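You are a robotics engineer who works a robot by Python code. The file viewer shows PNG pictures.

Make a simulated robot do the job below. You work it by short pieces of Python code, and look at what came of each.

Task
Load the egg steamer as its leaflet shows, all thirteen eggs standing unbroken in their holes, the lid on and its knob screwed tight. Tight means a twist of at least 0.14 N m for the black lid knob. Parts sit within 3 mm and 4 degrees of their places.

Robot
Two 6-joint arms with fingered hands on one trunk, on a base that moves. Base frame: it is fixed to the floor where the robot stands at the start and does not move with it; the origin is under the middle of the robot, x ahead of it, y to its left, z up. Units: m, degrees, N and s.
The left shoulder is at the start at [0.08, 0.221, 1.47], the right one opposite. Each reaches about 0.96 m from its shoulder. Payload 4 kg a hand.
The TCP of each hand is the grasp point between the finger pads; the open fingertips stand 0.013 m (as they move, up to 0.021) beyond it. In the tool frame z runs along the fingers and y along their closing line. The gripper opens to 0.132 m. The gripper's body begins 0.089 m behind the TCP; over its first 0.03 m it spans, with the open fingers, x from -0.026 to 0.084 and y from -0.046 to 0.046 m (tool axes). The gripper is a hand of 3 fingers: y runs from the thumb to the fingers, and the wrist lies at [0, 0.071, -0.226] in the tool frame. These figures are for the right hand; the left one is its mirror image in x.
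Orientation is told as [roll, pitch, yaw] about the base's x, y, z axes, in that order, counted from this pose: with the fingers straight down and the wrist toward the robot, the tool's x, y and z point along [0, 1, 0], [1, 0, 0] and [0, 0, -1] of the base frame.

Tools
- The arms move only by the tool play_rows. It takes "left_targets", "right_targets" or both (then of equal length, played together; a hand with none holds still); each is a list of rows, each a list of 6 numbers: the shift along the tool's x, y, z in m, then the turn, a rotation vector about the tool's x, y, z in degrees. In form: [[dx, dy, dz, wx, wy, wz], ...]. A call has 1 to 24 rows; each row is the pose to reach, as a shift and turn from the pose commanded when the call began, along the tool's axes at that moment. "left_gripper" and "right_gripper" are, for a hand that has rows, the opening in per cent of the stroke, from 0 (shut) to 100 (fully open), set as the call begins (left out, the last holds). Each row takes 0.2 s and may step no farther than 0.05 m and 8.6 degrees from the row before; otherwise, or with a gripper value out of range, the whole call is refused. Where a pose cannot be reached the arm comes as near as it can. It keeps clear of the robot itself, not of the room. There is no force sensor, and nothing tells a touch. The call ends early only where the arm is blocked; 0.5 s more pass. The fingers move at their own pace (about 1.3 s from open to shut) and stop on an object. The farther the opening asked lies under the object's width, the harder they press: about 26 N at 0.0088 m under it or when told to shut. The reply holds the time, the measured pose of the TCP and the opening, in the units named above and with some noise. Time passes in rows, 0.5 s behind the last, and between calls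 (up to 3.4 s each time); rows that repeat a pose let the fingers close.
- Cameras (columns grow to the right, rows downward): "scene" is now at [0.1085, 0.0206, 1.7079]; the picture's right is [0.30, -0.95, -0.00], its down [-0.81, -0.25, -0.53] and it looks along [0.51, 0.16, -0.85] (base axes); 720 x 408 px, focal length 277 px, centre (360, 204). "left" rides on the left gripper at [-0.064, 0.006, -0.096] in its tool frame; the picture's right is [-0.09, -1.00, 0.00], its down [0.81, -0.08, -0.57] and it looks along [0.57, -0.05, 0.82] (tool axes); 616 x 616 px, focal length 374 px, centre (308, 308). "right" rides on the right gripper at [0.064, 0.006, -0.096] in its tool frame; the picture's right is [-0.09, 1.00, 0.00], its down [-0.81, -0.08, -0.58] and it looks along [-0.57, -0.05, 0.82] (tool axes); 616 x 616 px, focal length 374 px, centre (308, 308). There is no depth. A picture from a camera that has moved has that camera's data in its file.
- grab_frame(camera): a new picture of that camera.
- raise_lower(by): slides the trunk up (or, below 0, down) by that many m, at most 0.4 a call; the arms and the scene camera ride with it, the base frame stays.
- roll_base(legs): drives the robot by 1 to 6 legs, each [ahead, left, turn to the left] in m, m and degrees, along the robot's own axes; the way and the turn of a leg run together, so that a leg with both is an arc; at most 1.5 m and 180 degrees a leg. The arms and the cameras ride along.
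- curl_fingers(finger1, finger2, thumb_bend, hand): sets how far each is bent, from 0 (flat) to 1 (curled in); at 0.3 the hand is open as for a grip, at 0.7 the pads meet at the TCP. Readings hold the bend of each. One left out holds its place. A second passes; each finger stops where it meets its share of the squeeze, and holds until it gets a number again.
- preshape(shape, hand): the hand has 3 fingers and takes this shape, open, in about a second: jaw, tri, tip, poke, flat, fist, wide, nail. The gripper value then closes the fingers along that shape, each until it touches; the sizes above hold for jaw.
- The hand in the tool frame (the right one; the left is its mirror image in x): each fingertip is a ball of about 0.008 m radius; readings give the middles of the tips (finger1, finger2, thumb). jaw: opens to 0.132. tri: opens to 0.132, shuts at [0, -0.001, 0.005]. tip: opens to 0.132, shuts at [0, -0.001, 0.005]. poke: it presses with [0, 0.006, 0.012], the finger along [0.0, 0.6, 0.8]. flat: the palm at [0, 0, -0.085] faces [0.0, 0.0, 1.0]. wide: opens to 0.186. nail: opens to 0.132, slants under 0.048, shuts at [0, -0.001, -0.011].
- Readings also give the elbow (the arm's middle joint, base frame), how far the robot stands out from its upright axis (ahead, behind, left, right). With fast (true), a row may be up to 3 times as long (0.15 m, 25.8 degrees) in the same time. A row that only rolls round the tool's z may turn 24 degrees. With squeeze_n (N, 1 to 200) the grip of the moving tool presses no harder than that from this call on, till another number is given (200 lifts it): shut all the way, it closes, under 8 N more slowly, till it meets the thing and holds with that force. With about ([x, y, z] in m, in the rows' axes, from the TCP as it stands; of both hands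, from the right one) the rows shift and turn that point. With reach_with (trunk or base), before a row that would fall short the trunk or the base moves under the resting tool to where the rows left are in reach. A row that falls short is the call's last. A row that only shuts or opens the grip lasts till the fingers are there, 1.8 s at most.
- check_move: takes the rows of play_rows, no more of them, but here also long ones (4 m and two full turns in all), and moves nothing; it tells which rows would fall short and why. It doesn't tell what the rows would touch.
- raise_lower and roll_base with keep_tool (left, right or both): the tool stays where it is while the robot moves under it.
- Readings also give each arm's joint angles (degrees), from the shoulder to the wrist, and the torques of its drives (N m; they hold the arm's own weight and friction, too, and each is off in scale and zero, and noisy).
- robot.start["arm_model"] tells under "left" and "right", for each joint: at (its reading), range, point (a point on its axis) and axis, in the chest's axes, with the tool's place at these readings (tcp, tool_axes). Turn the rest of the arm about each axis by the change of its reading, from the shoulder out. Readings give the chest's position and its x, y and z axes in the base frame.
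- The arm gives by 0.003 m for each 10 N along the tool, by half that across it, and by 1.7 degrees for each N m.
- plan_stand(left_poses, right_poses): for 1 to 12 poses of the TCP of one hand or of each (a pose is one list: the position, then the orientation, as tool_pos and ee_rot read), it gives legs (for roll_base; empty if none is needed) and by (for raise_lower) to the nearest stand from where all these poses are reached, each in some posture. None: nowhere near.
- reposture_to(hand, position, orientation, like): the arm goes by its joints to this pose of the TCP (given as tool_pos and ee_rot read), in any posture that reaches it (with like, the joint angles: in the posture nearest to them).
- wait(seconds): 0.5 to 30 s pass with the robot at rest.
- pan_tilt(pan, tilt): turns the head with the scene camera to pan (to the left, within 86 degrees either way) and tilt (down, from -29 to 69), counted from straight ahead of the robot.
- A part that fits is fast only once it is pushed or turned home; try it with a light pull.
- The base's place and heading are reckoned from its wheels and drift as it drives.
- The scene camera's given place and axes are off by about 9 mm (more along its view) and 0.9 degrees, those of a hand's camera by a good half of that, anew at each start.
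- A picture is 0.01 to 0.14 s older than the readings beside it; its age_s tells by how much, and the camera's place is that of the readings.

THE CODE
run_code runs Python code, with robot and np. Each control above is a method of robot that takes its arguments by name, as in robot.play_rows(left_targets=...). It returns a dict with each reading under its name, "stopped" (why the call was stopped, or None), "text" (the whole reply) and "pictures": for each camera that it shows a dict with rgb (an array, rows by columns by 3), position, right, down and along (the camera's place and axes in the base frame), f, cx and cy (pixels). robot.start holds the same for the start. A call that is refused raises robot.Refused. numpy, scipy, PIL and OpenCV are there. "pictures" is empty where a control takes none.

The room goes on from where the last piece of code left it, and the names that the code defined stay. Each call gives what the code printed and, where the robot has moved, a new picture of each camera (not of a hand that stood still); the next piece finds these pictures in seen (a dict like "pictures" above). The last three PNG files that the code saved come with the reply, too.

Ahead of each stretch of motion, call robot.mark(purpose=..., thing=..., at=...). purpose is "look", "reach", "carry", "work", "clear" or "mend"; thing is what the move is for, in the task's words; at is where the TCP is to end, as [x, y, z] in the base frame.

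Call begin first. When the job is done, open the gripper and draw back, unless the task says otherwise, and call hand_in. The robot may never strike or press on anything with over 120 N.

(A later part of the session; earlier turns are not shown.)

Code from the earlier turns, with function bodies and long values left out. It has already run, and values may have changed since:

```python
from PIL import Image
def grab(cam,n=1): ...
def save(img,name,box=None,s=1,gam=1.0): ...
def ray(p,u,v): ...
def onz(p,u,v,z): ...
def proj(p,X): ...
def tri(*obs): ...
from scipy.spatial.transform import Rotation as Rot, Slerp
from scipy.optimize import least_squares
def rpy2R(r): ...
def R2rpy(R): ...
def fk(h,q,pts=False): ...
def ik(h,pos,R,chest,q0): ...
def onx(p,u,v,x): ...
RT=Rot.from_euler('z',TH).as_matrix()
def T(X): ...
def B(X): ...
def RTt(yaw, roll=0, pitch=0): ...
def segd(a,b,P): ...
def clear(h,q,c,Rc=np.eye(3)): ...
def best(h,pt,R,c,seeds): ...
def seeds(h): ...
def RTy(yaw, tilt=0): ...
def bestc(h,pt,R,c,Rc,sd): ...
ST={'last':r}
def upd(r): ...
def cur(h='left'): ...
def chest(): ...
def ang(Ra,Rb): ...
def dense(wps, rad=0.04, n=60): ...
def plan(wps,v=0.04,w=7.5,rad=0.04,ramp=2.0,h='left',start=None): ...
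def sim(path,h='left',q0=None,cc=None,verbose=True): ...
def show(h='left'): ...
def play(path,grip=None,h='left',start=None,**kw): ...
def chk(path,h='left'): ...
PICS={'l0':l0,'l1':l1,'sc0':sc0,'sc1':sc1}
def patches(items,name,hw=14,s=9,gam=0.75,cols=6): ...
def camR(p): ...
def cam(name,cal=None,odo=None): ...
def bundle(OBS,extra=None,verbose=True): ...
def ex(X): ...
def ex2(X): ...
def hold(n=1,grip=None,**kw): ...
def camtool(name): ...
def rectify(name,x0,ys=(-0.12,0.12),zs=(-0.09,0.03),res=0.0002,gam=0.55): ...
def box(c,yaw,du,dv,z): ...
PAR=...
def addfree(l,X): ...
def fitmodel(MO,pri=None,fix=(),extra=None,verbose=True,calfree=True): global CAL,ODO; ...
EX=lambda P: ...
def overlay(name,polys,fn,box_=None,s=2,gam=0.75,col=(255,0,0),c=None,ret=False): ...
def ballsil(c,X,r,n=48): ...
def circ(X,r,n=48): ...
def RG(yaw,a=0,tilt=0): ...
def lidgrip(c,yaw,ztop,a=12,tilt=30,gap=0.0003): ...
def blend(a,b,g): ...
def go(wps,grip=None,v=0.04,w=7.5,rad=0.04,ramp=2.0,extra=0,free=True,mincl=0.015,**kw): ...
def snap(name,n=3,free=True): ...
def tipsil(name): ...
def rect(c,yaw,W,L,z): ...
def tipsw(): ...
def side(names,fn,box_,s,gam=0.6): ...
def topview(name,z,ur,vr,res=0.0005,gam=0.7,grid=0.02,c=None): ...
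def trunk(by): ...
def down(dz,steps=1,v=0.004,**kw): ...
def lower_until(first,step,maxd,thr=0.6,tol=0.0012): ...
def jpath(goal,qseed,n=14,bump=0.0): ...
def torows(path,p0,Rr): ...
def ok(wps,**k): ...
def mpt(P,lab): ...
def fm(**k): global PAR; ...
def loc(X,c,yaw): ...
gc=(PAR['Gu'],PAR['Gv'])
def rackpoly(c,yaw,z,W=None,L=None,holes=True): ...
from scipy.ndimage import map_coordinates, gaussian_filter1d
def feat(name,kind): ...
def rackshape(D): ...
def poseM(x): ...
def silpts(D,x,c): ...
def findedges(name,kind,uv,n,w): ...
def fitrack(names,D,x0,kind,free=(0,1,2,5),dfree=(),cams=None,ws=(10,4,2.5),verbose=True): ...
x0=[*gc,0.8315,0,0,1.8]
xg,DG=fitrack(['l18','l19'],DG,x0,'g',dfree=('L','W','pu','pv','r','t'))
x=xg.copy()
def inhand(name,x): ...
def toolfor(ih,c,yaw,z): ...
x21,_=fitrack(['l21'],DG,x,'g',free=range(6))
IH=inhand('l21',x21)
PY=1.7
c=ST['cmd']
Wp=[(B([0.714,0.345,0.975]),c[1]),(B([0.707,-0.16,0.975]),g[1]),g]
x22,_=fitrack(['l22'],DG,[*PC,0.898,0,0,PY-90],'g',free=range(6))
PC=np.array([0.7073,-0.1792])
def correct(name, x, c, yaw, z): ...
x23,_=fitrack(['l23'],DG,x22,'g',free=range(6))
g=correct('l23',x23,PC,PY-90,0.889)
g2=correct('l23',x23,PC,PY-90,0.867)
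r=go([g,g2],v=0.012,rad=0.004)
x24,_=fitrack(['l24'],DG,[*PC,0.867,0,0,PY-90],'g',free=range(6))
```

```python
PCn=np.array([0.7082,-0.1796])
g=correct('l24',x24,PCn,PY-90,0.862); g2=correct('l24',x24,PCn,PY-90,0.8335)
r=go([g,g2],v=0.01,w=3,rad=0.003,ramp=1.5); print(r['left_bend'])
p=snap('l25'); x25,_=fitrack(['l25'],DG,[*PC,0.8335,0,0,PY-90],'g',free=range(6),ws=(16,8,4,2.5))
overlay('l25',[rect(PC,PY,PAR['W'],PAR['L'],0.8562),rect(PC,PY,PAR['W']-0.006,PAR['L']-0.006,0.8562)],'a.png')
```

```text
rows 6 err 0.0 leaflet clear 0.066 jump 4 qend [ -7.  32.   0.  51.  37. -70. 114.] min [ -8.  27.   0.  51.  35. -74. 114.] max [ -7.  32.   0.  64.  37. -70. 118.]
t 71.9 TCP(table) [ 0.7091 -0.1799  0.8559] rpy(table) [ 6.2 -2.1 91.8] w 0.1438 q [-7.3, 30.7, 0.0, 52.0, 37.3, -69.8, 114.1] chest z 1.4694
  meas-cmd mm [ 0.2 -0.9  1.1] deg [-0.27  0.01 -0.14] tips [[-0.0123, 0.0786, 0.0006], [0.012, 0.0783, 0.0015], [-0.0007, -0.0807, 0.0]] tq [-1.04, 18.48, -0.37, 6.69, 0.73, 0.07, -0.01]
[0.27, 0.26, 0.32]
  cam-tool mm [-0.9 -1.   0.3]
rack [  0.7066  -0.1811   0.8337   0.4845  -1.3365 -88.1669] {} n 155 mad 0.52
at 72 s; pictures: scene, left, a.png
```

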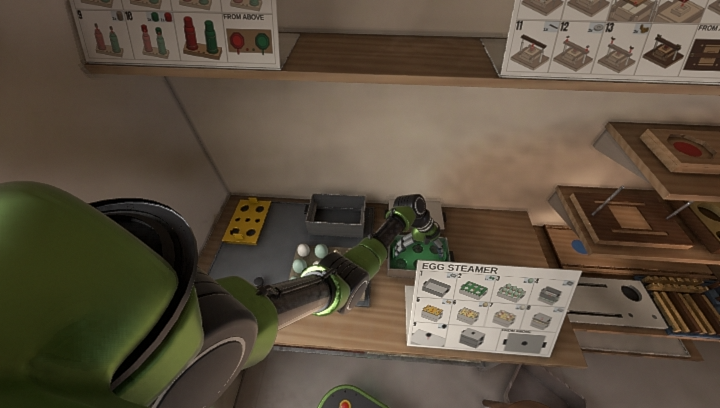

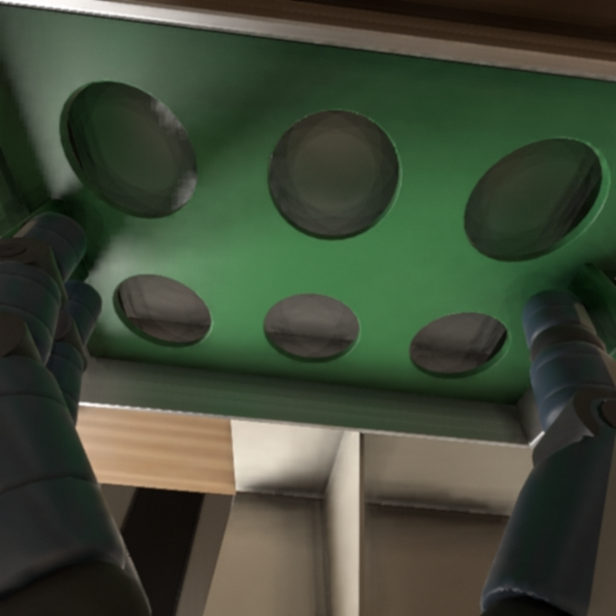

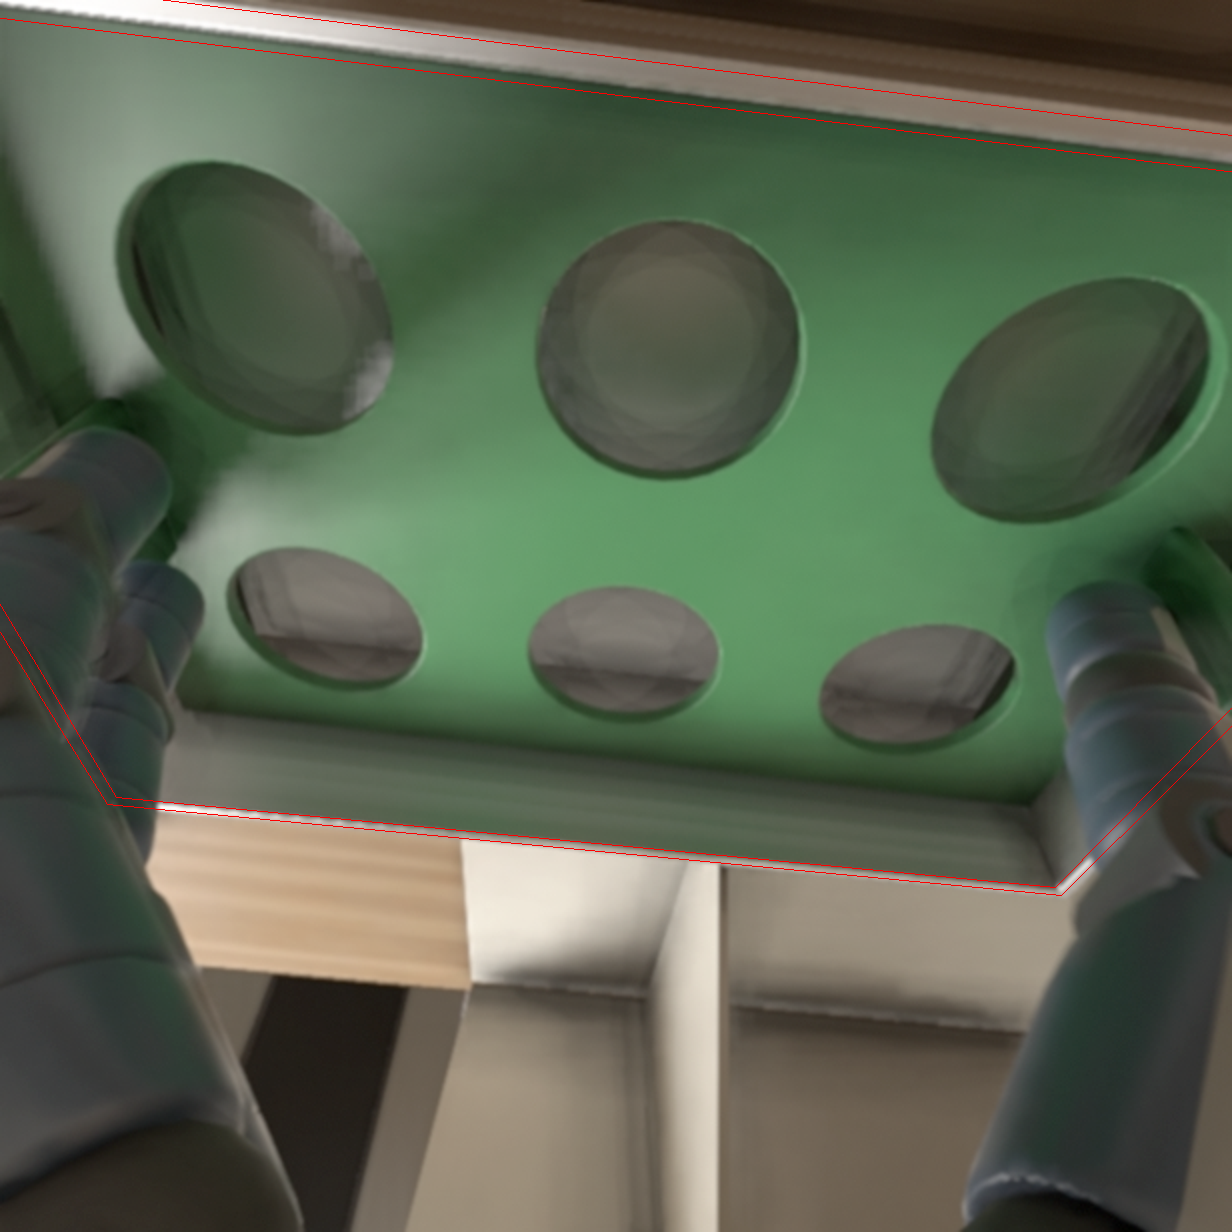

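```python
r=down(0.002)
robot.mark(purpose='clear',thing='green rack',at=list(map(float,B([0.69,-0.10,0.97]))))
r=go([ST['cmd']],grip=62,free=False)
c=ST['cmd']
r=go([(c[0]+[0,0,0.05],c[1]),(B([0.70,-0.13,0.97]),RG(100))],v=0.035,rad=0.03,grip=55)
p=snap('l26'); x26,_=fitrack(['l26'],DG,[*PC,0.8315,0,0,PY-90],'g',free=range(6),ws=(8,4,2.5))
overlay('l26',[rect(PC,PY,PAR['W'],PAR['L'],0.8562)]+rackpoly(x26[:2],x26[5],x26[2]),'a.png')
```

```text
rows 3 err 0.0 leaflet clear 0.065 jump 1 qend [ -7.  32.   0.  50.  37. -69. 114.] min [ -7.  32.   0.  50.  37. -70. 114.] max [ -7.  32.   0.  51.  37. -69. 114.]
t 73.4 TCP(table) [ 0.7091 -0.1803  0.8543] rpy(table) [ 6.3 -2.1 91.8] w 0.1328 q [-7.3, 31.1, 0.0, 50.9, 37.5, -69.3, 113.7] chest z 1.4694
  meas-cmd mm [ 0.2 -1.1  1.2] deg [-0.21  0.11 -0.1 ] tips [[-0.0117, 0.0824, -0.0004], [0.012, 0.0808, 0.0028], [0.0005, -0.0755, 0.0022]] tq [0.01, 18.76, -0.55, 6.33, 0.54, 0.02, -0.04]
rows 3 err 0.0 leaflet clear 0.065 jump 1 qend [ -7.  32.   0.  50.  37. -69. 114.] min [ -7.  32.   0.  50.  37. -69. 114.] max [ -7.  32.   0.  50.  37. -69. 114.]
t 74.6 TCP(table) [ 0.7092 -0.1804  0.8546] rpy(table) [ 6.2 -2.1 91.8] w 0.1149 q [-7.3, 31.0, 0.0, 51.1, 37.5, -69.4, 113.7] chest z 1.4694
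  meas-cmd mm [ 0.3 -1.2  1.5] deg [-0.2   0.01 -0.11] tips [[-0.0124, 0.0646, 0.0058], [0.0121, 0.0643, 0.0047], [0.0, -0.066, 0.0039]] tq [-0.43, 16.98, -0.49, 6.6, 0.49, -0.02, -0.02]
rows 6 err 0.0 leaflet clear 0.067 jump 11 qend [ -4.  20.   0.  89.  32. -83. 129.] min [ -7.  20.   0.  52.  32. -83. 115.] max [ -4.  31.   0.  89.  37. -71. 129.]
t 76.5 TCP(table) [ 0.6987 -0.1299  0.9715] rpy(table) [  0.1   0.1 100. ] w 0.1024 q [-4.0, 18.8, 0.0, 89.6, 31.8, -83.2, 129.3] chest z 1.4694
  meas-cmd mm [-1.3  0.1  1.5] deg [-0.12  0.08 -0.  ] tips [[-0.0121, 0.0589, 0.0059], [0.0124, 0.0588, 0.0059], [0.0003, -0.0599, 0.0042]] tq [-0.65, 13.87, -0.49, 6.84, 0.39, 0.34, -0.01]
  cam-tool mm [1.1 0.5 1.1]
rack [  0.7082  -0.1795   0.8276   0.5604  -0.4476 -88.0321] {} n 236 mad 0.28
at 76 s; pictures: scene, left, a.png
```

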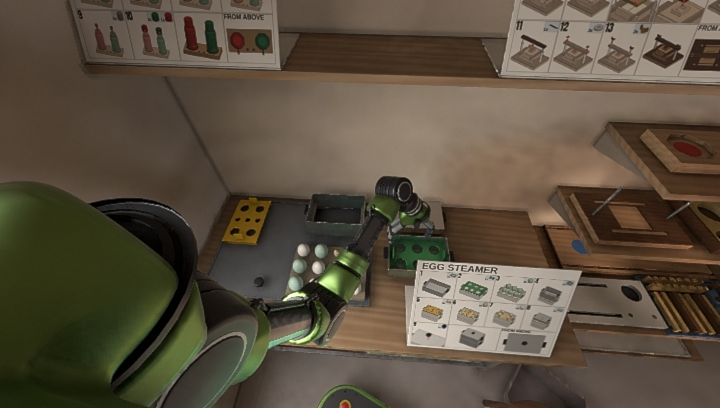

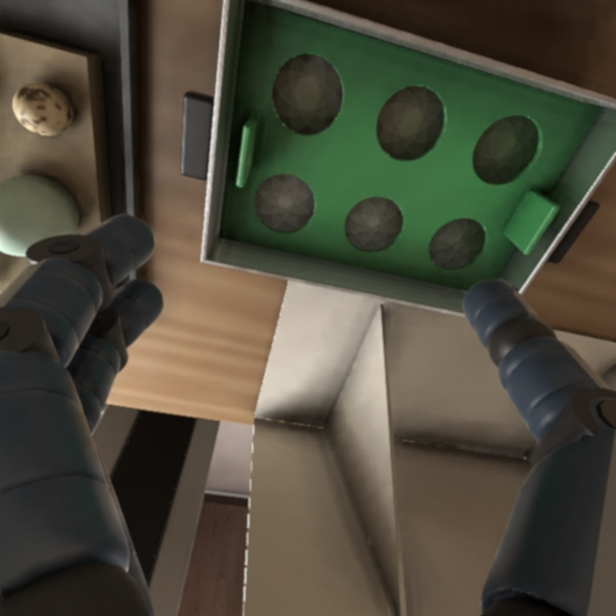

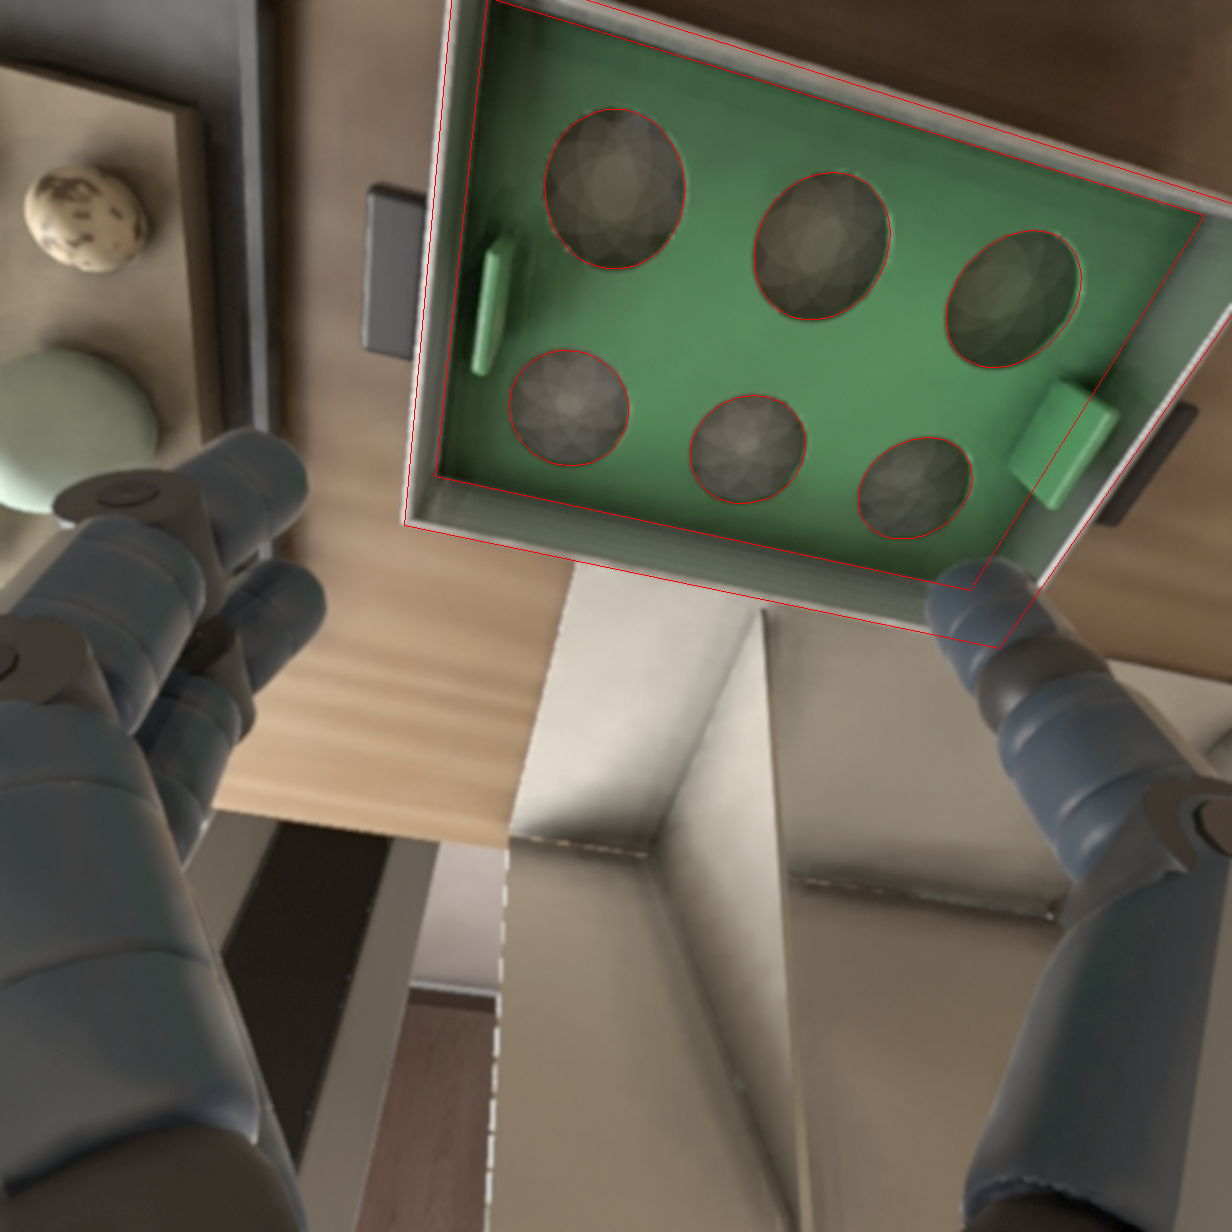

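```python
def eggmesh(X,Dm,H,k,axis=None,nt=40,na=48):
    th=np.linspace(0,np.pi,nt)[:,None]; a=np.linspace(0,2*np.pi,na,endpoint=False)[None,:]
    r_=Dm/2*np.sin(th)*(1-k*np.cos(th)); P=np.stack([r_*np.cos(a),r_*np.sin(a),H/2*np.cos(th)+0*a],-1).reshape(-1,3)
    if axis is not None: P=P@Rot.from_euler('xy',axis,degrees=True).as_matrix().T
    return P+X
ANG=np.linspace(0,2*np.pi,48,endpoint=False); DIRS=np.c_[np.cos(ANG),np.sin(ANG)]
def eggsil(c,X,S_,axis=None):
    uv=proj(c,eggmesh(X,*S_,axis)); d=uv@DIRS.T; return uv[d.argmax(0)],d.max(0)
def eggedges(name,uv,w,skip=None):
    f=PICS[name]['f32']; s=np.arange(-w-3,w+3.01,0.25); xy=uv[:,None,:]+s[None,:,None]*DIRS[:,None,:]-0.5
    pr=np.stack([map_coordinates(f[...,i],[xy[...,1],xy[...,0]],order=1,mode='nearest') for i in range(3)],-1)
    g=np.linalg.norm(gaussian_filter1d(pr,3,axis=1,order=1),axis=2); k=g[:,12:-12].argmax(1)+12; i=np.arange(len(uv))
    good=(g[i,k]>1.2)&(k>12)&(k<len(s)-13)&(uv.min(1)>3)&(uv.max(1)<613)
    return (uv*DIRS).sum(1)+s[k],good
SH={'G':[0.047,0.064,0.1],'W':[0.042,0.057,0.1],'Q':[0.025,0.033,0.1]}
c1=cam('l1')
EG={}
for n,(u,v) in dict(G1=(336.5,79.5),G2=(282.5,204.5),G3=(163,156),G4=(89,188),G5=(105,57),W1=(363.5,172.5),W2=(245.5,119.5),W3=(198,12),W4=(24,99),Q1=(220,225),Q2=(175.5,241),Q3=(132,258)).items():
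    EG[n]=onz(c1,u,v,0.838 if n[0]=='Q' else 0.843)
EG['G6']=2*EG['G1']-EG['W1']
for n in EG: print(n,EG[n])
def occl(name,n,uv):
    # edge points of egg n hidden by a nearer egg
    c=cam(name); m=np.zeros(len(uv),bool); d=np.linalg.norm(EG[n]-c['position'])
    for o in EG:
        if o!=n and np.linalg.norm(EG[o]-c['position'])<d and (EG[o]-c['position'])@c['along']>0.05:
            m|=((uv@DIRS.T)<eggsil(c,EG[o],SH[o[0]])[1]+3).all(1)
    return m
def fiteggs(views,shape=True,ws=(7,4,2.5),zshare=True):
    ns=sorted({n for v in views.values() for n in v}); cl=sorted({n[0] for n in ns}); C={p:cam(p) for p in views}
    for w in ws:
        E=[]
        for p,v in views.items():
            for n in v:
                uv,_=eggsil(C[p],EG[n],SH[n[0]]); h,g=eggedges(p,uv,w); E.append((p,n,h,g&~occl(p,n,uv)))
        def un(x):
            Z=dict(zip(cl,x[2*len(ns):2*len(ns)+len(cl)])); X={n:np.r_[x[2*i:2*i+2],Z[n[0]]] for i,n in enumerate(ns)}
            S_={k:list(x[2*len(ns)+len(cl)+3*i:][:3]) for i,k in enumerate(cl)} if shape else SH
            return X,S_
        def f(x):
            X,S_=un(x); return np.concatenate([(eggsil(C[p],X[n],S_[n[0]])[1]-h)[g] for p,n,h,g in E])
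        x0=np.r_[np.concatenate([EG[n][:2] for n in ns]),[np.mean([EG[n][2] for n in ns if n[0]==k]) for k in cl],np.concatenate([SH[k] for k in cl]) if shape else []]
        xs=np.r_[[0.001]*(2*len(ns)+len(cl)),[0.001,0.001,0.02]*len(cl) if shape else []]
        s=least_squares(f,x0,x_scale=xs,loss='cauchy',f_scale=max(w/4,0.7),max_nfev=8,diff_step=1e-4)
        X,S_=un(s.x); EG.update(X); SH.update(S_)
    print('mad',np.median(abs(s.fun)),{k:np.round(v,4) for k,v in SH.items()})
    for n in ns: print(n,EG[n])
fiteggs({'l1':['G1','G2','G3','G4','G5','W1','W2','W3','W4','Q1','Q2','Q3'],'l18':['G1','W1','G2','W2','G3'],'l19':['W1','G2'],'l0':['Q1','Q2'],'l9':['Q3'],'l26':['Q3']},ws=(10,6,4,2.5))
def eggpolys(name,ns=None):
    c=cam(name); out=[]
    for n in ns or EG:
        if (EG[n]-c['position'])@c['along']<0.04: continue
        P=eggmesh(EG[n],*SH[n[0]]); k=(proj(c,P)@DIRS.T).argmax(0); out.append(P[np.r_[k,k[0]]])
    return out
overlay('l1',eggpolys('l1'),'a.png',(0,0,420,300),3.3); overlay('l18',eggpolys('l18'),'b.png',(60,280,330,550),4)
```

```text
G1 [0.6203 0.2332 0.843 ]
G2 [0.6865 0.1691 0.843 ]
G3 [0.624  0.1008 0.843 ]
G4 [0.6255 0.035  0.843 ]
G5 [0.5601 0.0988 0.843 ]
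W1 [0.6838 0.2351 0.843 ]
W2 [0.6221 0.1673 0.843 ]
W3 [0.5598 0.1652 0.843 ]
W4 [0.5617 0.0332 0.843 ]
Q1 [0.6872 0.1132 0.838 ]
Q2 [0.6876 0.0711 0.838 ]
Q3 [0.6892 0.0269 0.838 ]
G6 [0.5567 0.2314 0.843 ]
mad 0.25139153291830496 {'G': array([0.0472, 0.0632, 0.0733]), 'W': array([0.0434, 0.055 , 0.0911]), 'Q': array([0.0186, 0.0313, 0.7596])}
G1 [0.6216 0.2327 0.8425]
G2 [0.6876 0.1684 0.8425]
G3 [0.6255 0.1006 0.8425]
G4 [0.6274 0.0347 0.8425]
G5 [0.5616 0.0988 0.8425]
Q1 [0.6879 0.1113 0.841 ]
Q2 [0.6905 0.0686 0.841 ]
Q3 [0.6915 0.0243 0.841 ]
W1 [0.6857 0.2347 0.8413]
W2 [0.6236 0.1667 0.8413]
W3 [0.5593 0.1647 0.8413]
W4 [0.5634 0.0329 0.8413]
at 76 s; pictures: a.png, b.png
```

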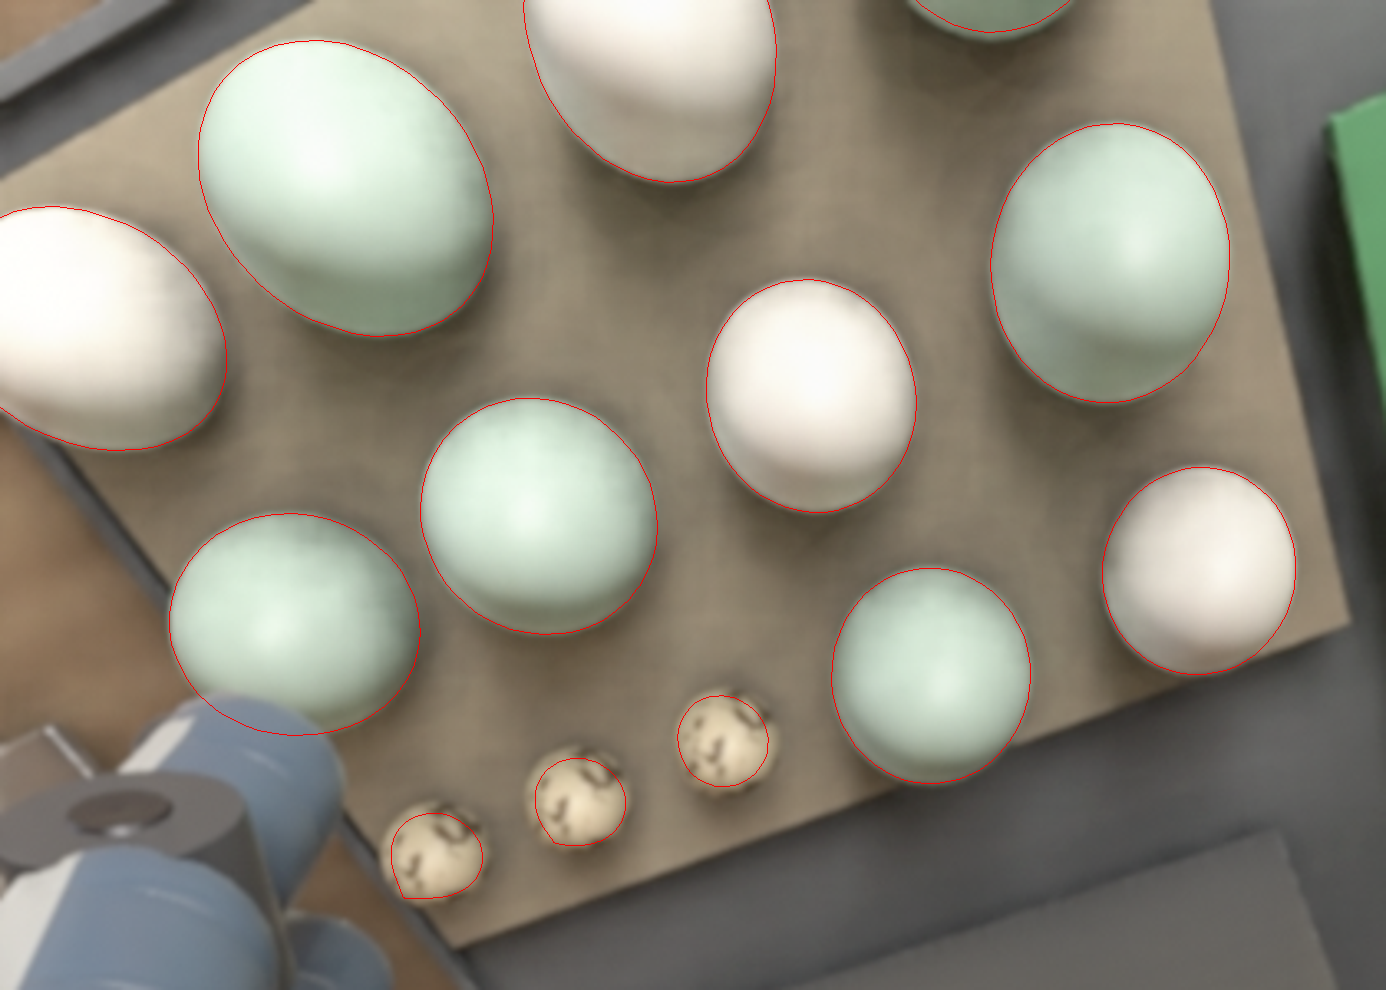

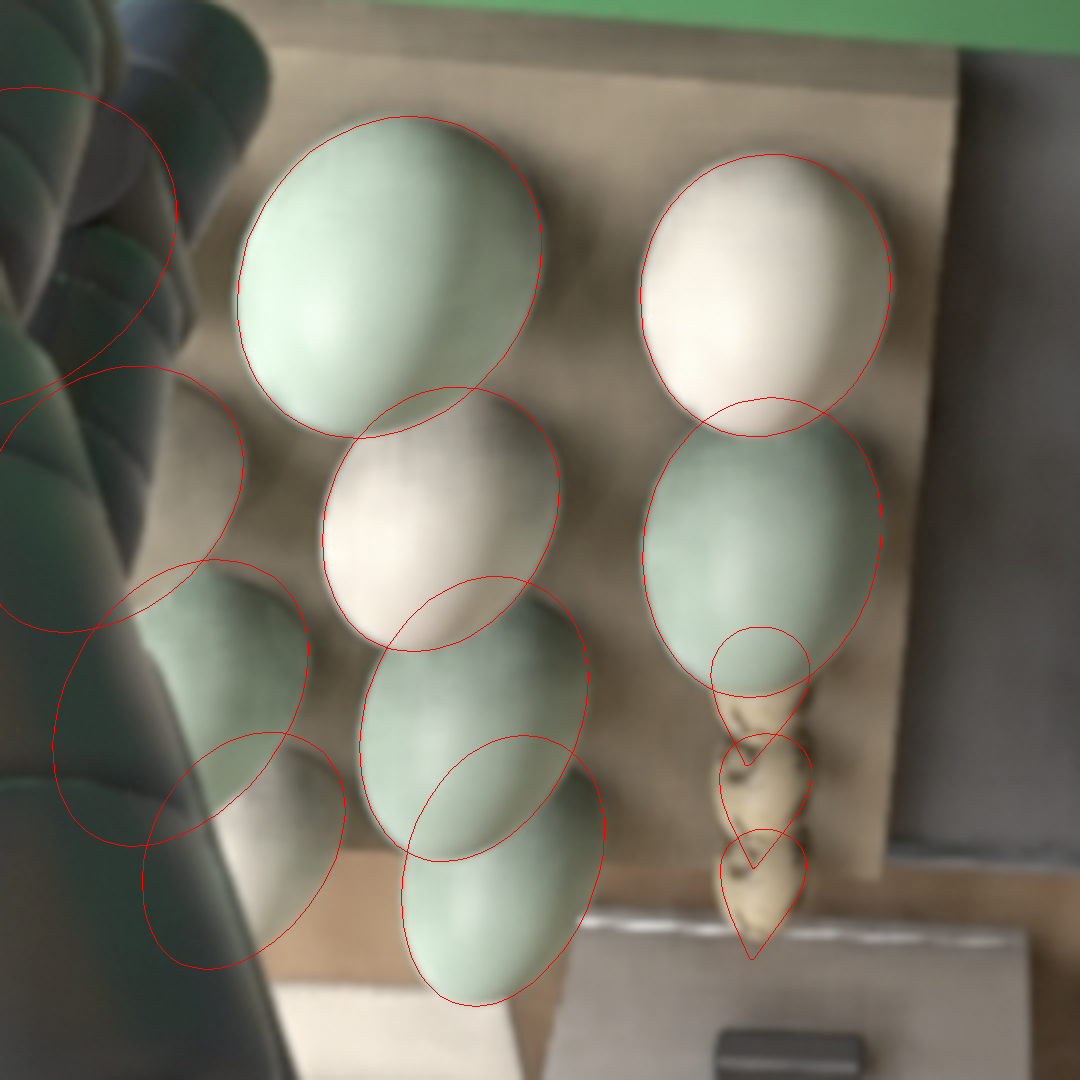

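```python
EG['G6']=np.array([0.5582,0.2307,0.8425]); SH['Q']=[0.025,0.033,0.09]
robot.mark(purpose='reach',thing='green egg',at=list(map(float,B([0.5582,0.2307,0.845]))))
r=upd(robot.preshape(shape='jaw',hand='left'))
Wp=[(B([0.565,0.225,0.93]),RG(135))]
assert ok(Wp)
r=go(Wp,grip=44,v=0.045,ramp=2.5); print(r['left_bend'])
p=snap('l27'); overlay('l27',eggpolys('l27')+tipsil('l27'),'a.png')
Image.fromarray(np.vstack([rectify('l27',0,gam=0.7),rectify('l27',-0.012,gam=0.7)])).save('b.png')
```

```text
rows 11 err 0.0 leaflet clear 0.076 jump 7 qend [ 45. -12.   0. 119.  37. -90. 118.] min [ -4. -12.   0.  90.  31. -90. 118.] max [ 45.  18.   0. 119.  37. -83. 132.]
t 80.9 TCP(table) [0.5676 0.2258 0.9306] rpy(table) [ -0.1   0.2 135.1] w 0.0583 q [45.5, -11.9, 0.0, 118.5, 37.0, -89.4, 116.8] chest z 1.47
  meas-cmd mm [2.6 0.8 0.6] deg [-0.07 -0.21  0.1 ] tips [[-0.0121, 0.037, 0.0042], [0.0121, 0.0373, 0.0056], [-0.0001, -0.0385, 0.0046]] tq [-0.2, 5.23, -0.32, 6.46, 0.59, 0.25, -0.08]
[0.52, 0.52, 0.52]
  cam-tool mm [-0.2  0.4  0.5]
at 81 s; pictures: scene, left, a.png, b.png
```

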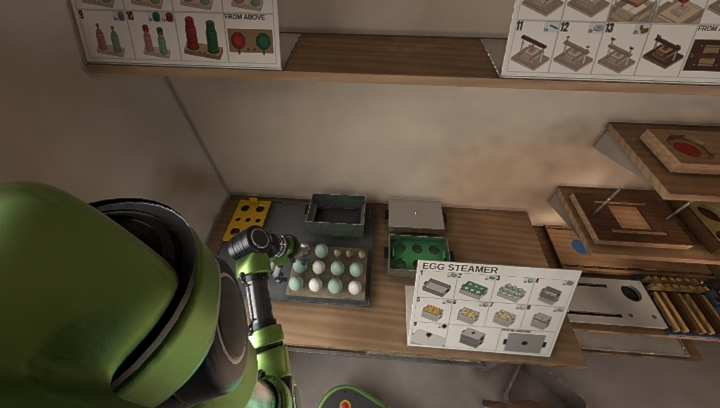

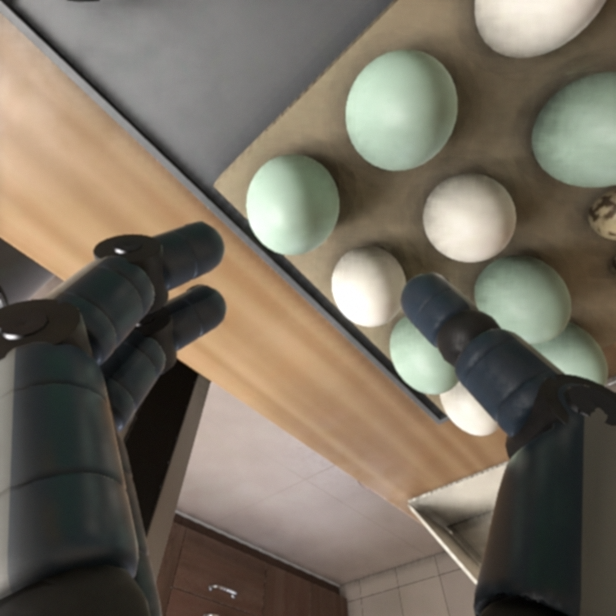

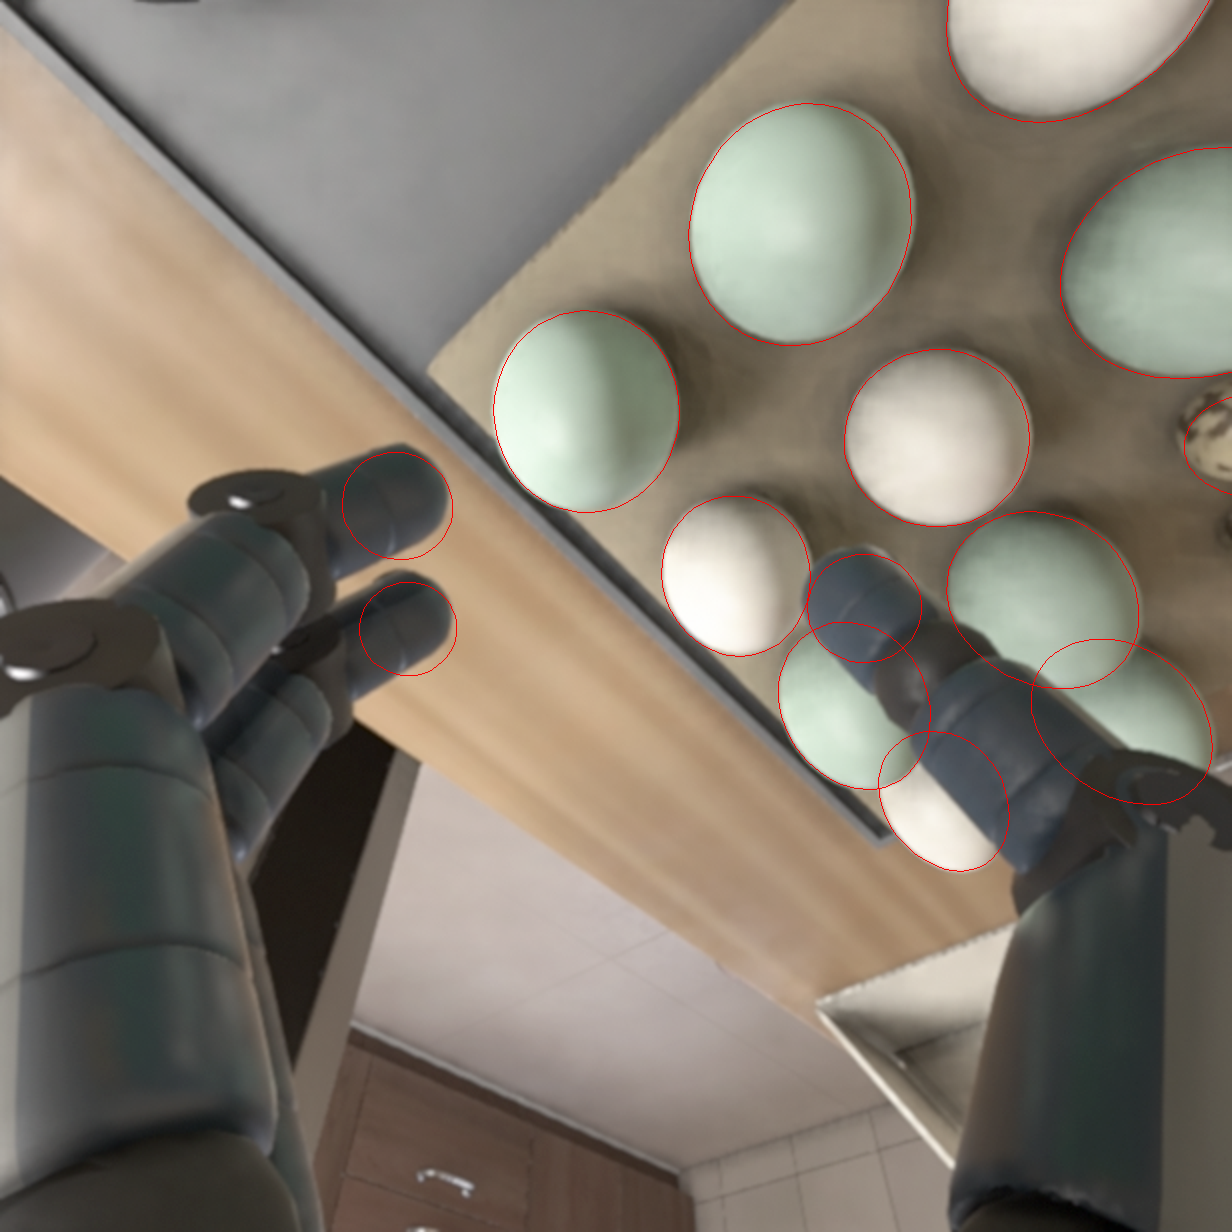

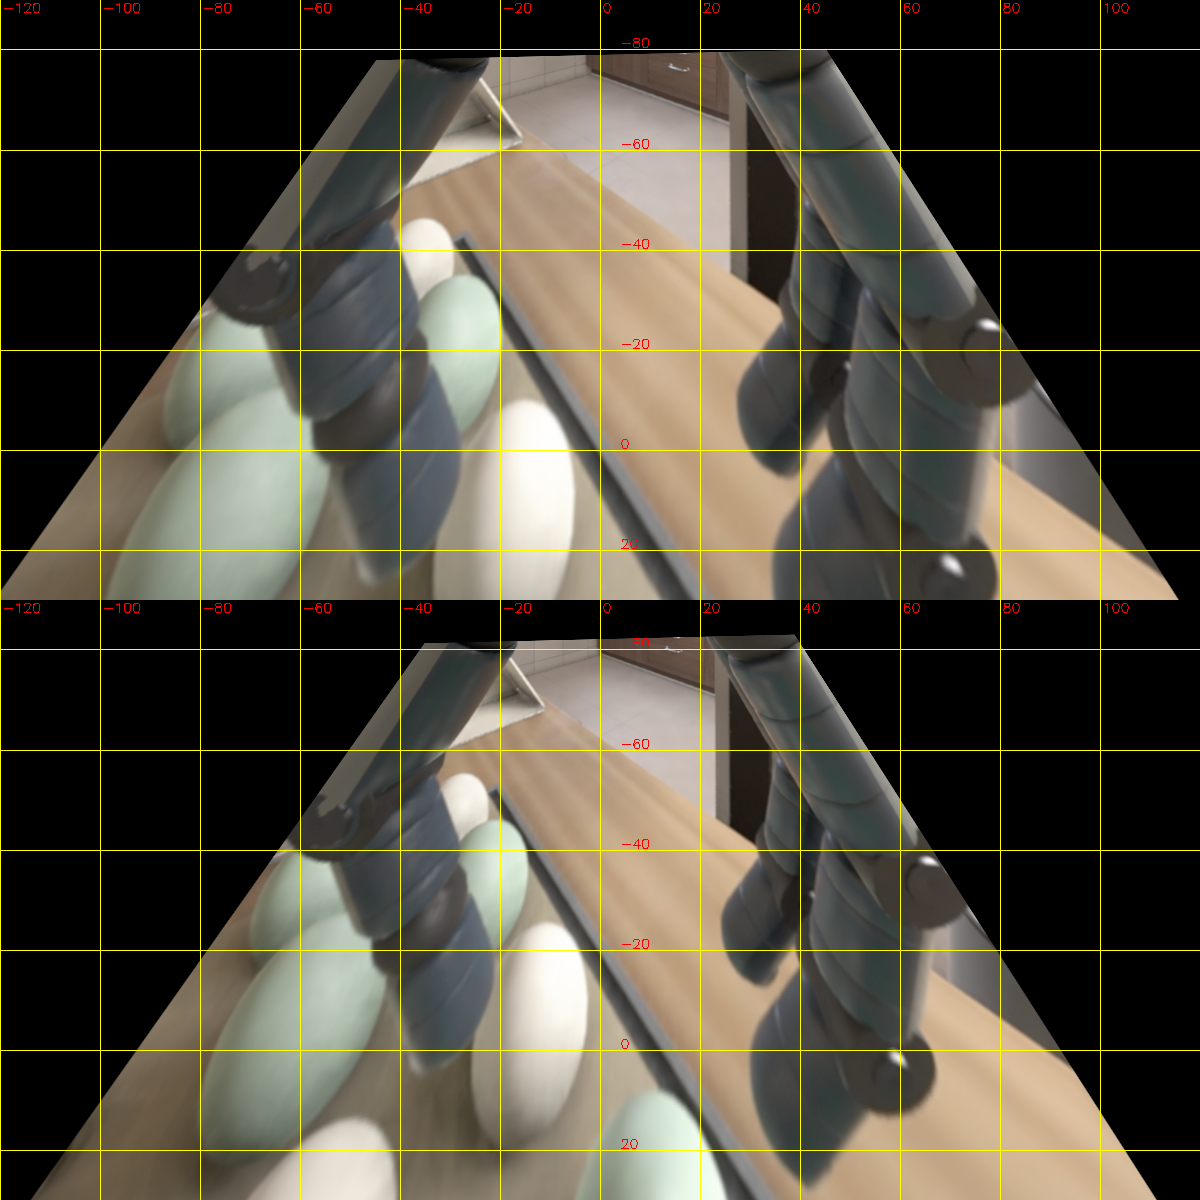

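```python
def handballs(yf,yt):
    # spheres (x,y,z,r) along the three fingers, for tip distances yf (fingers) and yt (thumb)
    dip=np.interp(yf,[0.008,0.0245,0.037,0.074],[0.025,0.039,0.0494,0.068]); pip=np.interp(yf,[0.008,0.0245,0.037,0.074],[0.036,0.047,0.055,0.055])
    S_=[]
    for x in(-0.012,0.012):
        ch_=np.array([[x,yf,0.005,0.008],[x,dip,-0.0125,0.009],[x,pip,-0.045,0.0105],[x,0.028,-0.086,0.011]])
        for a,b in zip(ch_,ch_[1:]): S_+=[a+(b-a)*t for t in np.linspace(0,1,7)]
    mid=np.interp(yt,[0.009,0.0274,0.0385,0.075],[0.019,0.035,0.044,0.069]); tp=np.interp(yt,[0.009,0.0274,0.0385,0.075],[0.038,0.05,0.055,0.057])
    ch_=np.array([[0,-yt,0.0045,0.009],[0,-mid,-0.012,0.0095],[0,-tp,-0.043,0.0115],[0,-0.028,-0.086,0.012]])
    for a,b in zip(ch_,ch_[1:]): S_+=[a+(b-a)*t for t in np.linspace(0,1,7)]
    return np.array(S_)
def eggprof(S_):
    th=np.linspace(0,np.pi,80); return np.c_[S_[0]/2*np.sin(th)*(1-S_[2]*np.cos(th)),S_[1]/2*np.cos(th)]
def eggdist(P,X,S_):
    pr=eggprof(S_); q=np.c_[np.hypot(*(P[:,:2]-X[:2]).T),P[:,2]-X[2]]
    d=np.linalg.norm(q[:,None]-pr[None],axis=2).min(1); ins=q[:,0]<np.interp(q[:,1],pr[::-1,1],pr[::-1,0],left=0,right=0)
    return np.where(ins,-d,d)
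def boxdist(P,c,h):
    q=abs(P-c)-h; return np.linalg.norm(np.maximum(q,0),axis=1)+np.minimum(q.max(1),0)
def gripgeo(S_,dz):
    # tips dz above the egg's middle: distances of finger and thumb tips from the egg's axis along y
    f=lambda x,r_: min(y for y in np.arange(0.008,0.05,0.0001) if eggdist(np.array([[x,y,dz]]),np.zeros(3),S_)[0]>=r_)
    return f(0.012,0.008),f(0,0.009)
def handclear(X,yaw,dz,geo,op,eggs,boxes,tilt=0,detail=False):
    yf,yt=geo; m=(yf+yt)/2; S_=handballs(m-0.0006+op,m+0.0006+op); S_[:,1]+=(yf-yt)/2+0.0006; S_[:,2]-=0.0048
    R=RT.T@RG(yaw,0,tilt); P=S_[:,:3]@R.T+X+[0,0,dz]
    d=[(eggdist(P,e,s)-S_[:,3]).min() for e,s in eggs]+[(boxdist(P,c,h)-S_[:,3]).min() for c,h in boxes]
    return d if detail else min(d)
def steamboxes(zplate,zrim,ztab):
    b=[]
    for s in(-1,1):
        b+=[(np.array([s*0.0695,0,zrim-0.05]),np.array([0.0015,0.107,0.05])),(np.array([0,s*0.1052,zrim-0.05]),np.array([0.071,0.0015,0.05])),(np.array([0,s*0.0895,ztab-0.02]),np.array([0.0155,0.0015,0.02]))]
    return b+[(np.array([0,0,zplate-0.01]),np.array([0.07,0.1,0.01]))]
HG={n:np.array([a*0.0322,b*0.0624,0.8463]) for n,(a,b) in dict(FL=(1,1),FM=(1,0),FR=(1,-1),NL=(-1,1),NM=(-1,0),NR=(-1,-1)).items()}
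BX=steamboxes(0.828,0.8562,0.858); yaws=np.arange(0,360,5)
for dz in (-0.002,0.003,0.006):
    geo=gripgeo(SH['G'],dz); print('dz',dz,geo)
    for h,pres in (('FR',[]),('FR',['FM','NR','NM']),('FM',[]),('FM',['FR','NM','NR']),('FM',['FR','FL','NM','NR','NL']),('FL',[]),('FL',['FM']),('FL',['NL']),('FL',['FM','NL','NM'])):
        cl=np.array([handclear(HG[h],y,dz,geo,0.0015,[(HG[o],SH['G']) for o in pres],BX) for y in yaws])
        pk=[i for i in range(len(yaws)) if cl[i]>=cl[i-1] and cl[i]>=cl[(i+1)%len(yaws)] and cl[i]>-0.003]
        print('  ',h,pres,[(int(yaws[i]),round(float(cl[i])*1000,1)) for i in pk])
```

```text
dz -0.002 (np.float64(0.02929999999999987), np.float64(0.032699999999999854))
   FR [] [(130, 1.1)]
   FR ['FM', 'NR', 'NM'] [(135, -1.4)]
   FM [] [(80, 7.6), (85, 7.6), (90, 7.6), (95, 7.6), (100, 7.6), (105, 7.6), (110, 7.6), (115, 7.6), (245, 7.6), (250, 7.6), (255, 7.6), (260, 7.6), (265, 7.6), (270, 7.6), (275, 7.6), (280, 7.6)]
   FM ['FR', 'NM', 'NR'] [(65, -1.2), (125, 3.8), (225, -1.4)]
   FM ['FR', 'FL', 'NM', 'NR', 'NL'] [(135, -1.4), (225, -1.4)]
   FL [] [(230, 1.1)]
   FL ['FM'] [(225, -1.4)]
   FL ['NL'] [(230, 1.1)]
   FL ['FM', 'NL', 'NM'] [(225, -1.4)]
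dz 0.003 (np.float64(0.028999999999999873), np.float64(0.03239999999999985))
   FR [] [(70, -2.9), (130, 2.7)]
   FR ['FM', 'NR', 'NM'] [(135, 0.4)]
   FM [] [(90, 12.6), (95, 12.6), (100, 12.6), (105, 12.6), (110, 12.6), (250, 12.6), (255, 12.6), (260, 12.6), (265, 12.6), (270, 12.6)]
   FM ['FR', 'NM', 'NR'] [(65, 0.8), (125, 5.2), (225, 0.4)]
   FM ['FR', 'FL', 'NM', 'NR', 'NL'] [(135, 0.4), (225, 0.4)]
   FL [] [(230, 2.7), (290, -2.9)]
   FL ['FM'] [(225, 0.4)]
   FL ['NL'] [(230, 2.7), (290, -2.9)]
   FL ['FM', 'NL', 'NM'] [(225, 0.4)]
dz 0.006 (np.float64(0.028599999999999876), np.float64(0.031999999999999855))
   FR [] [(75, -2.1), (130, 3.7), (230, -2.6), (275, -2.6), (305, -2.2)]
   FR ['FM', 'NR', 'NM'] [(135, 1.5), (230, -2.6), (305, -2.2)]
   FM [] [(95, 15.6), (100, 15.6), (105, 15.6), (255, 15.6), (260, 15.6), (265, 15.6)]
   FM ['FR', 'NM', 'NR'] [(65, 2.0), (125, 6.1), (225, 1.5), (305, -1.9)]
   FM ['FR', 'FL', 'NM', 'NR', 'NL'] [(55, -1.9), (135, 1.5), (225, 1.5), (305, -1.9)]
   FL [] [(55, -2.2), (85, -2.6), (130, -2.6), (230, 3.7), (285, -2.1)]
   FL ['FM'] [(55, -2.2), (130, -2.6), (225, 1.5)]
   FL ['NL'] [(55, -2.2), (85, -2.6), (130, -2.6), (230, 3.7), (285, -2.1)]
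   FL ['FM', 'NL', 'NM'] [(55, -2.2), (130, -2.6), (225, 1.5)]
at 81 s; pictures: none, as the robot has not moved
```

```python
_tabs={}
def eggdist(P,X,S_):
    key=tuple(np.round(S_,5))
    if key not in _tabs:
        th=np.linspace(0,np.pi,400); pr=np.c_[S_[0]/2*np.sin(th)*(1-S_[2]*np.cos(th)),S_[1]/2*np.cos(th)]
        from scipy.spatial import cKDTree
        Rr_,Zz=np.meshgrid(np.arange(0,0.12,0.0005),np.arange(-0.06,0.14,0.0005),indexing='ij'); q=np.c_[Rr_.ravel(),Zz.ravel()]
        d=cKDTree(pr).query(q)[0]; ins=q[:,0]<np.interp(q[:,1],pr[::-1,1],pr[::-1,0],left=0,right=0)
        _tabs[key]=np.where(ins,-d,d).reshape(Rr_.shape)
    return map_coordinates(_tabs[key],[np.hypot(*(P[:,:2]-X[:2]).T)/0.0005,(P[:,2]-X[2]+0.06)/0.0005],order=1,mode='nearest')
def gripgeo2(S_,dz,a):
    R=RT.T@RG(0,a); ys=np.arange(0.008,0.05,0.0001); out=[]
    for x,sg,r_ in ((0.012,1,0.008),(0,-1,0.009)):
        P=np.c_[x+0*ys,sg*ys,0*ys]@R.T+[0,0,dz]; out.append(ys[np.argmax(eggdist(P,np.zeros(3),S_)>=r_)])
    return out
def eggtool(X,S_,yaw,dz,a=0,tilt=0):
    yf,yt=gripgeo2(S_,dz,a); R=RG(yaw,a,tilt)
    return B(X+[0,0,dz])+R@np.array([0,(yf-yt)/2+0.0006,-0.0048]),R,yf+yt-0.017
def clr(X,S_,yaw,dz,a,op,eggs,boxes,tilt=0,geo=None,detail=False):
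    yf,yt=geo or gripgeo2(S_,dz,a); m=(yf+yt)/2; Hh=handballs(m-0.0006+op,m+0.0006+op); Hh[:,1]+=(yf-yt)/2+0.0006; Hh[:,2]-=0.0048
    P=Hh[:,:3]@(RT.T@RG(yaw,a,tilt)).T+X+[0,0,dz]
    d=[(eggdist(P,e,s)-Hh[:,3]).min() for e,s in eggs]+[(boxdist(P,c,h)-Hh[:,3]).min() for c,h in boxes]
    return np.array(d) if detail else min(d)
def peaks(X,S_,dz,a,eggs,boxes,op=0.0015,lo=-0.001,tilt=0):
    geo=gripgeo2(S_,dz,a); cl=np.array([clr(X,S_,y,dz,a,op,eggs,boxes,tilt,geo) for y in yaws])
    return [(int(yaws[i]),round(float(cl[i])*1000,1)) for i in range(len(yaws)) if cl[i]>cl[i-1] and cl[i]>=cl[(i+1)%len(yaws)] and cl[i]>lo]
for h,pres in (('FR',[]),('FR',['NR']),('FM',['FR','FL','NR','NL']),('FM',['FR','FL','NM','NR','NL']),('FL',['FM','NL','NM'])):
    print(h,pres)
    for dz in (0.003,0.006):
        for a in (-20,-10,0,10,20):
            print('   dz',dz,'a',a,peaks(HG[h],SH['G'],dz,a,[(HG[o],SH['G']) for o in pres],BX))
```

```text
FR []
   dz 0.003 a -20 [(0, 0.1), (240, -0.8), (280, 0.3)]
   dz 0.003 a -10 [(280, -0.2), (305, -0.1)]
   dz 0.003 a 0 [(130, 2.7)]
   dz 0.003 a 10 [(75, -0.2), (130, 5.3)]
   dz 0.003 a 20 [(80, 2.0)]
   dz 0.006 a -20 [(0, 2.2), (240, 0.5), (285, 3.2)]
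   dz 0.006 a -10 [(130, -0.1), (235, -0.4), (280, 1.8), (300, 1.6)]
   dz 0.006 a 0 [(130, 3.7)]
   dz 0.006 a 10 [(80, 0.8), (130, 6.2)]
   dz 0.006 a 20 [(85, 4.3), (105, 4.9), (185, 0.3)]
FR ['NR']
   dz 0.003 a -20 [(240, -0.8), (280, 0.3)]
   dz 0.003 a -10 [(280, -0.2), (305, -0.1)]
   dz 0.003 a 0 [(130, 2.7)]
   dz 0.003 a 10 [(75, -0.2), (130, 5.3)]
   dz 0.003 a 20 [(80, 2.0)]
   dz 0.006 a -20 [(240, 0.5), (285, 3.2)]
   dz 0.006 a -10 [(130, -0.1), (235, -0.4), (280, 1.8), (300, 1.6)]
   dz 0.006 a 0 [(130, 3.7)]
   dz 0.006 a 10 [(80, 0.8), (130, 6.2)]
   dz 0.006 a 20 [(85, 4.3), (105, 4.9)]
FM ['FR', 'FL', 'NR', 'NL']
   dz 0.003 a -20 [(0, 0.1), (55, 0.3), (120, -0.8), (240, -0.8), (305, 0.3)]
   dz 0.003 a -10 [(55, -0.1), (125, 0.7), (235, 0.7), (305, -0.1)]
   dz 0.003 a 0 [(135, 0.4), (225, 0.4)]
   dz 0.003 a 10 [(140, 1.2), (220, 1.2)]
   dz 0.003 a 20 [(140, 1.7), (150, 0.8), (210, 0.8), (220, 1.7)]
   dz 0.006 a -20 [(0, 2.2), (35, 0.7), (55, 2.3), (120, -0.2), (240, -0.2), (305, 2.3), (325, 0.7)]
   dz 0.006 a -10 [(55, 1.2), (125, 2.1), (235, 2.1), (305, 1.2)]
   dz 0.006 a 0 [(135, 1.5), (225, 1.5)]
   dz 0.006 a 10 [(140, 2.3), (220, 2.3)]
   dz 0.006 a 20 [(140, 3.0), (155, 2.1), (205, 2.1), (220, 3.0)]
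FM ['FR', 'FL', 'NM', 'NR', 'NL']
   dz 0.003 a -20 [(55, 0.3), (120, -0.8), (240, -0.8), (305, 0.3)]
   dz 0.003 a -10 [(55, -0.1), (125, 0.7), (235, 0.7), (305, -0.1)]
   dz 0.003 a 0 [(135, 0.4), (225, 0.4)]
   dz 0.003 a 10 [(135, 0.8), (225, 0.8)]
   dz 0.003 a 20 [(135, -0.2), (225, -0.2)]
   dz 0.006 a -20 [(35, 0.7), (55, 2.3), (120, -0.2), (240, -0.2), (305, 2.3), (325, 0.7)]
   dz 0.006 a -10 [(55, 1.2), (125, 2.1), (235, 2.1), (305, 1.2)]
   dz 0.006 a 0 [(135, 1.5), (225, 1.5)]
   dz 0.006 a 10 [(135, 1.4), (225, 1.4)]
   dz 0.006 a 20 [(135, 0.1), (225, 0.1)]
FL ['FM', 'NL', 'NM']
   dz 0.003 a -20 [(55, 0.3), (120, -0.8)]
   dz 0.003 a -10 [(55, -0.1)]
   dz 0.003 a 0 [(225, 0.4)]
   dz 0.003 a 10 [(225, 0.8)]
   dz 0.003 a 20 [(225, -0.2)]
   dz 0.006 a -20 [(35, 0.7), (55, 2.3), (120, -0.2)]
   dz 0.006 a -10 [(60, 1.6), (125, -0.4), (230, -0.1)]
   dz 0.006 a 0 [(225, 1.5)]
   dz 0.006 a 10 [(225, 1.4)]
   dz 0.006 a 20 [(225, 0.1)]
at 81 s; pictures: none, as the robot has not moved
```

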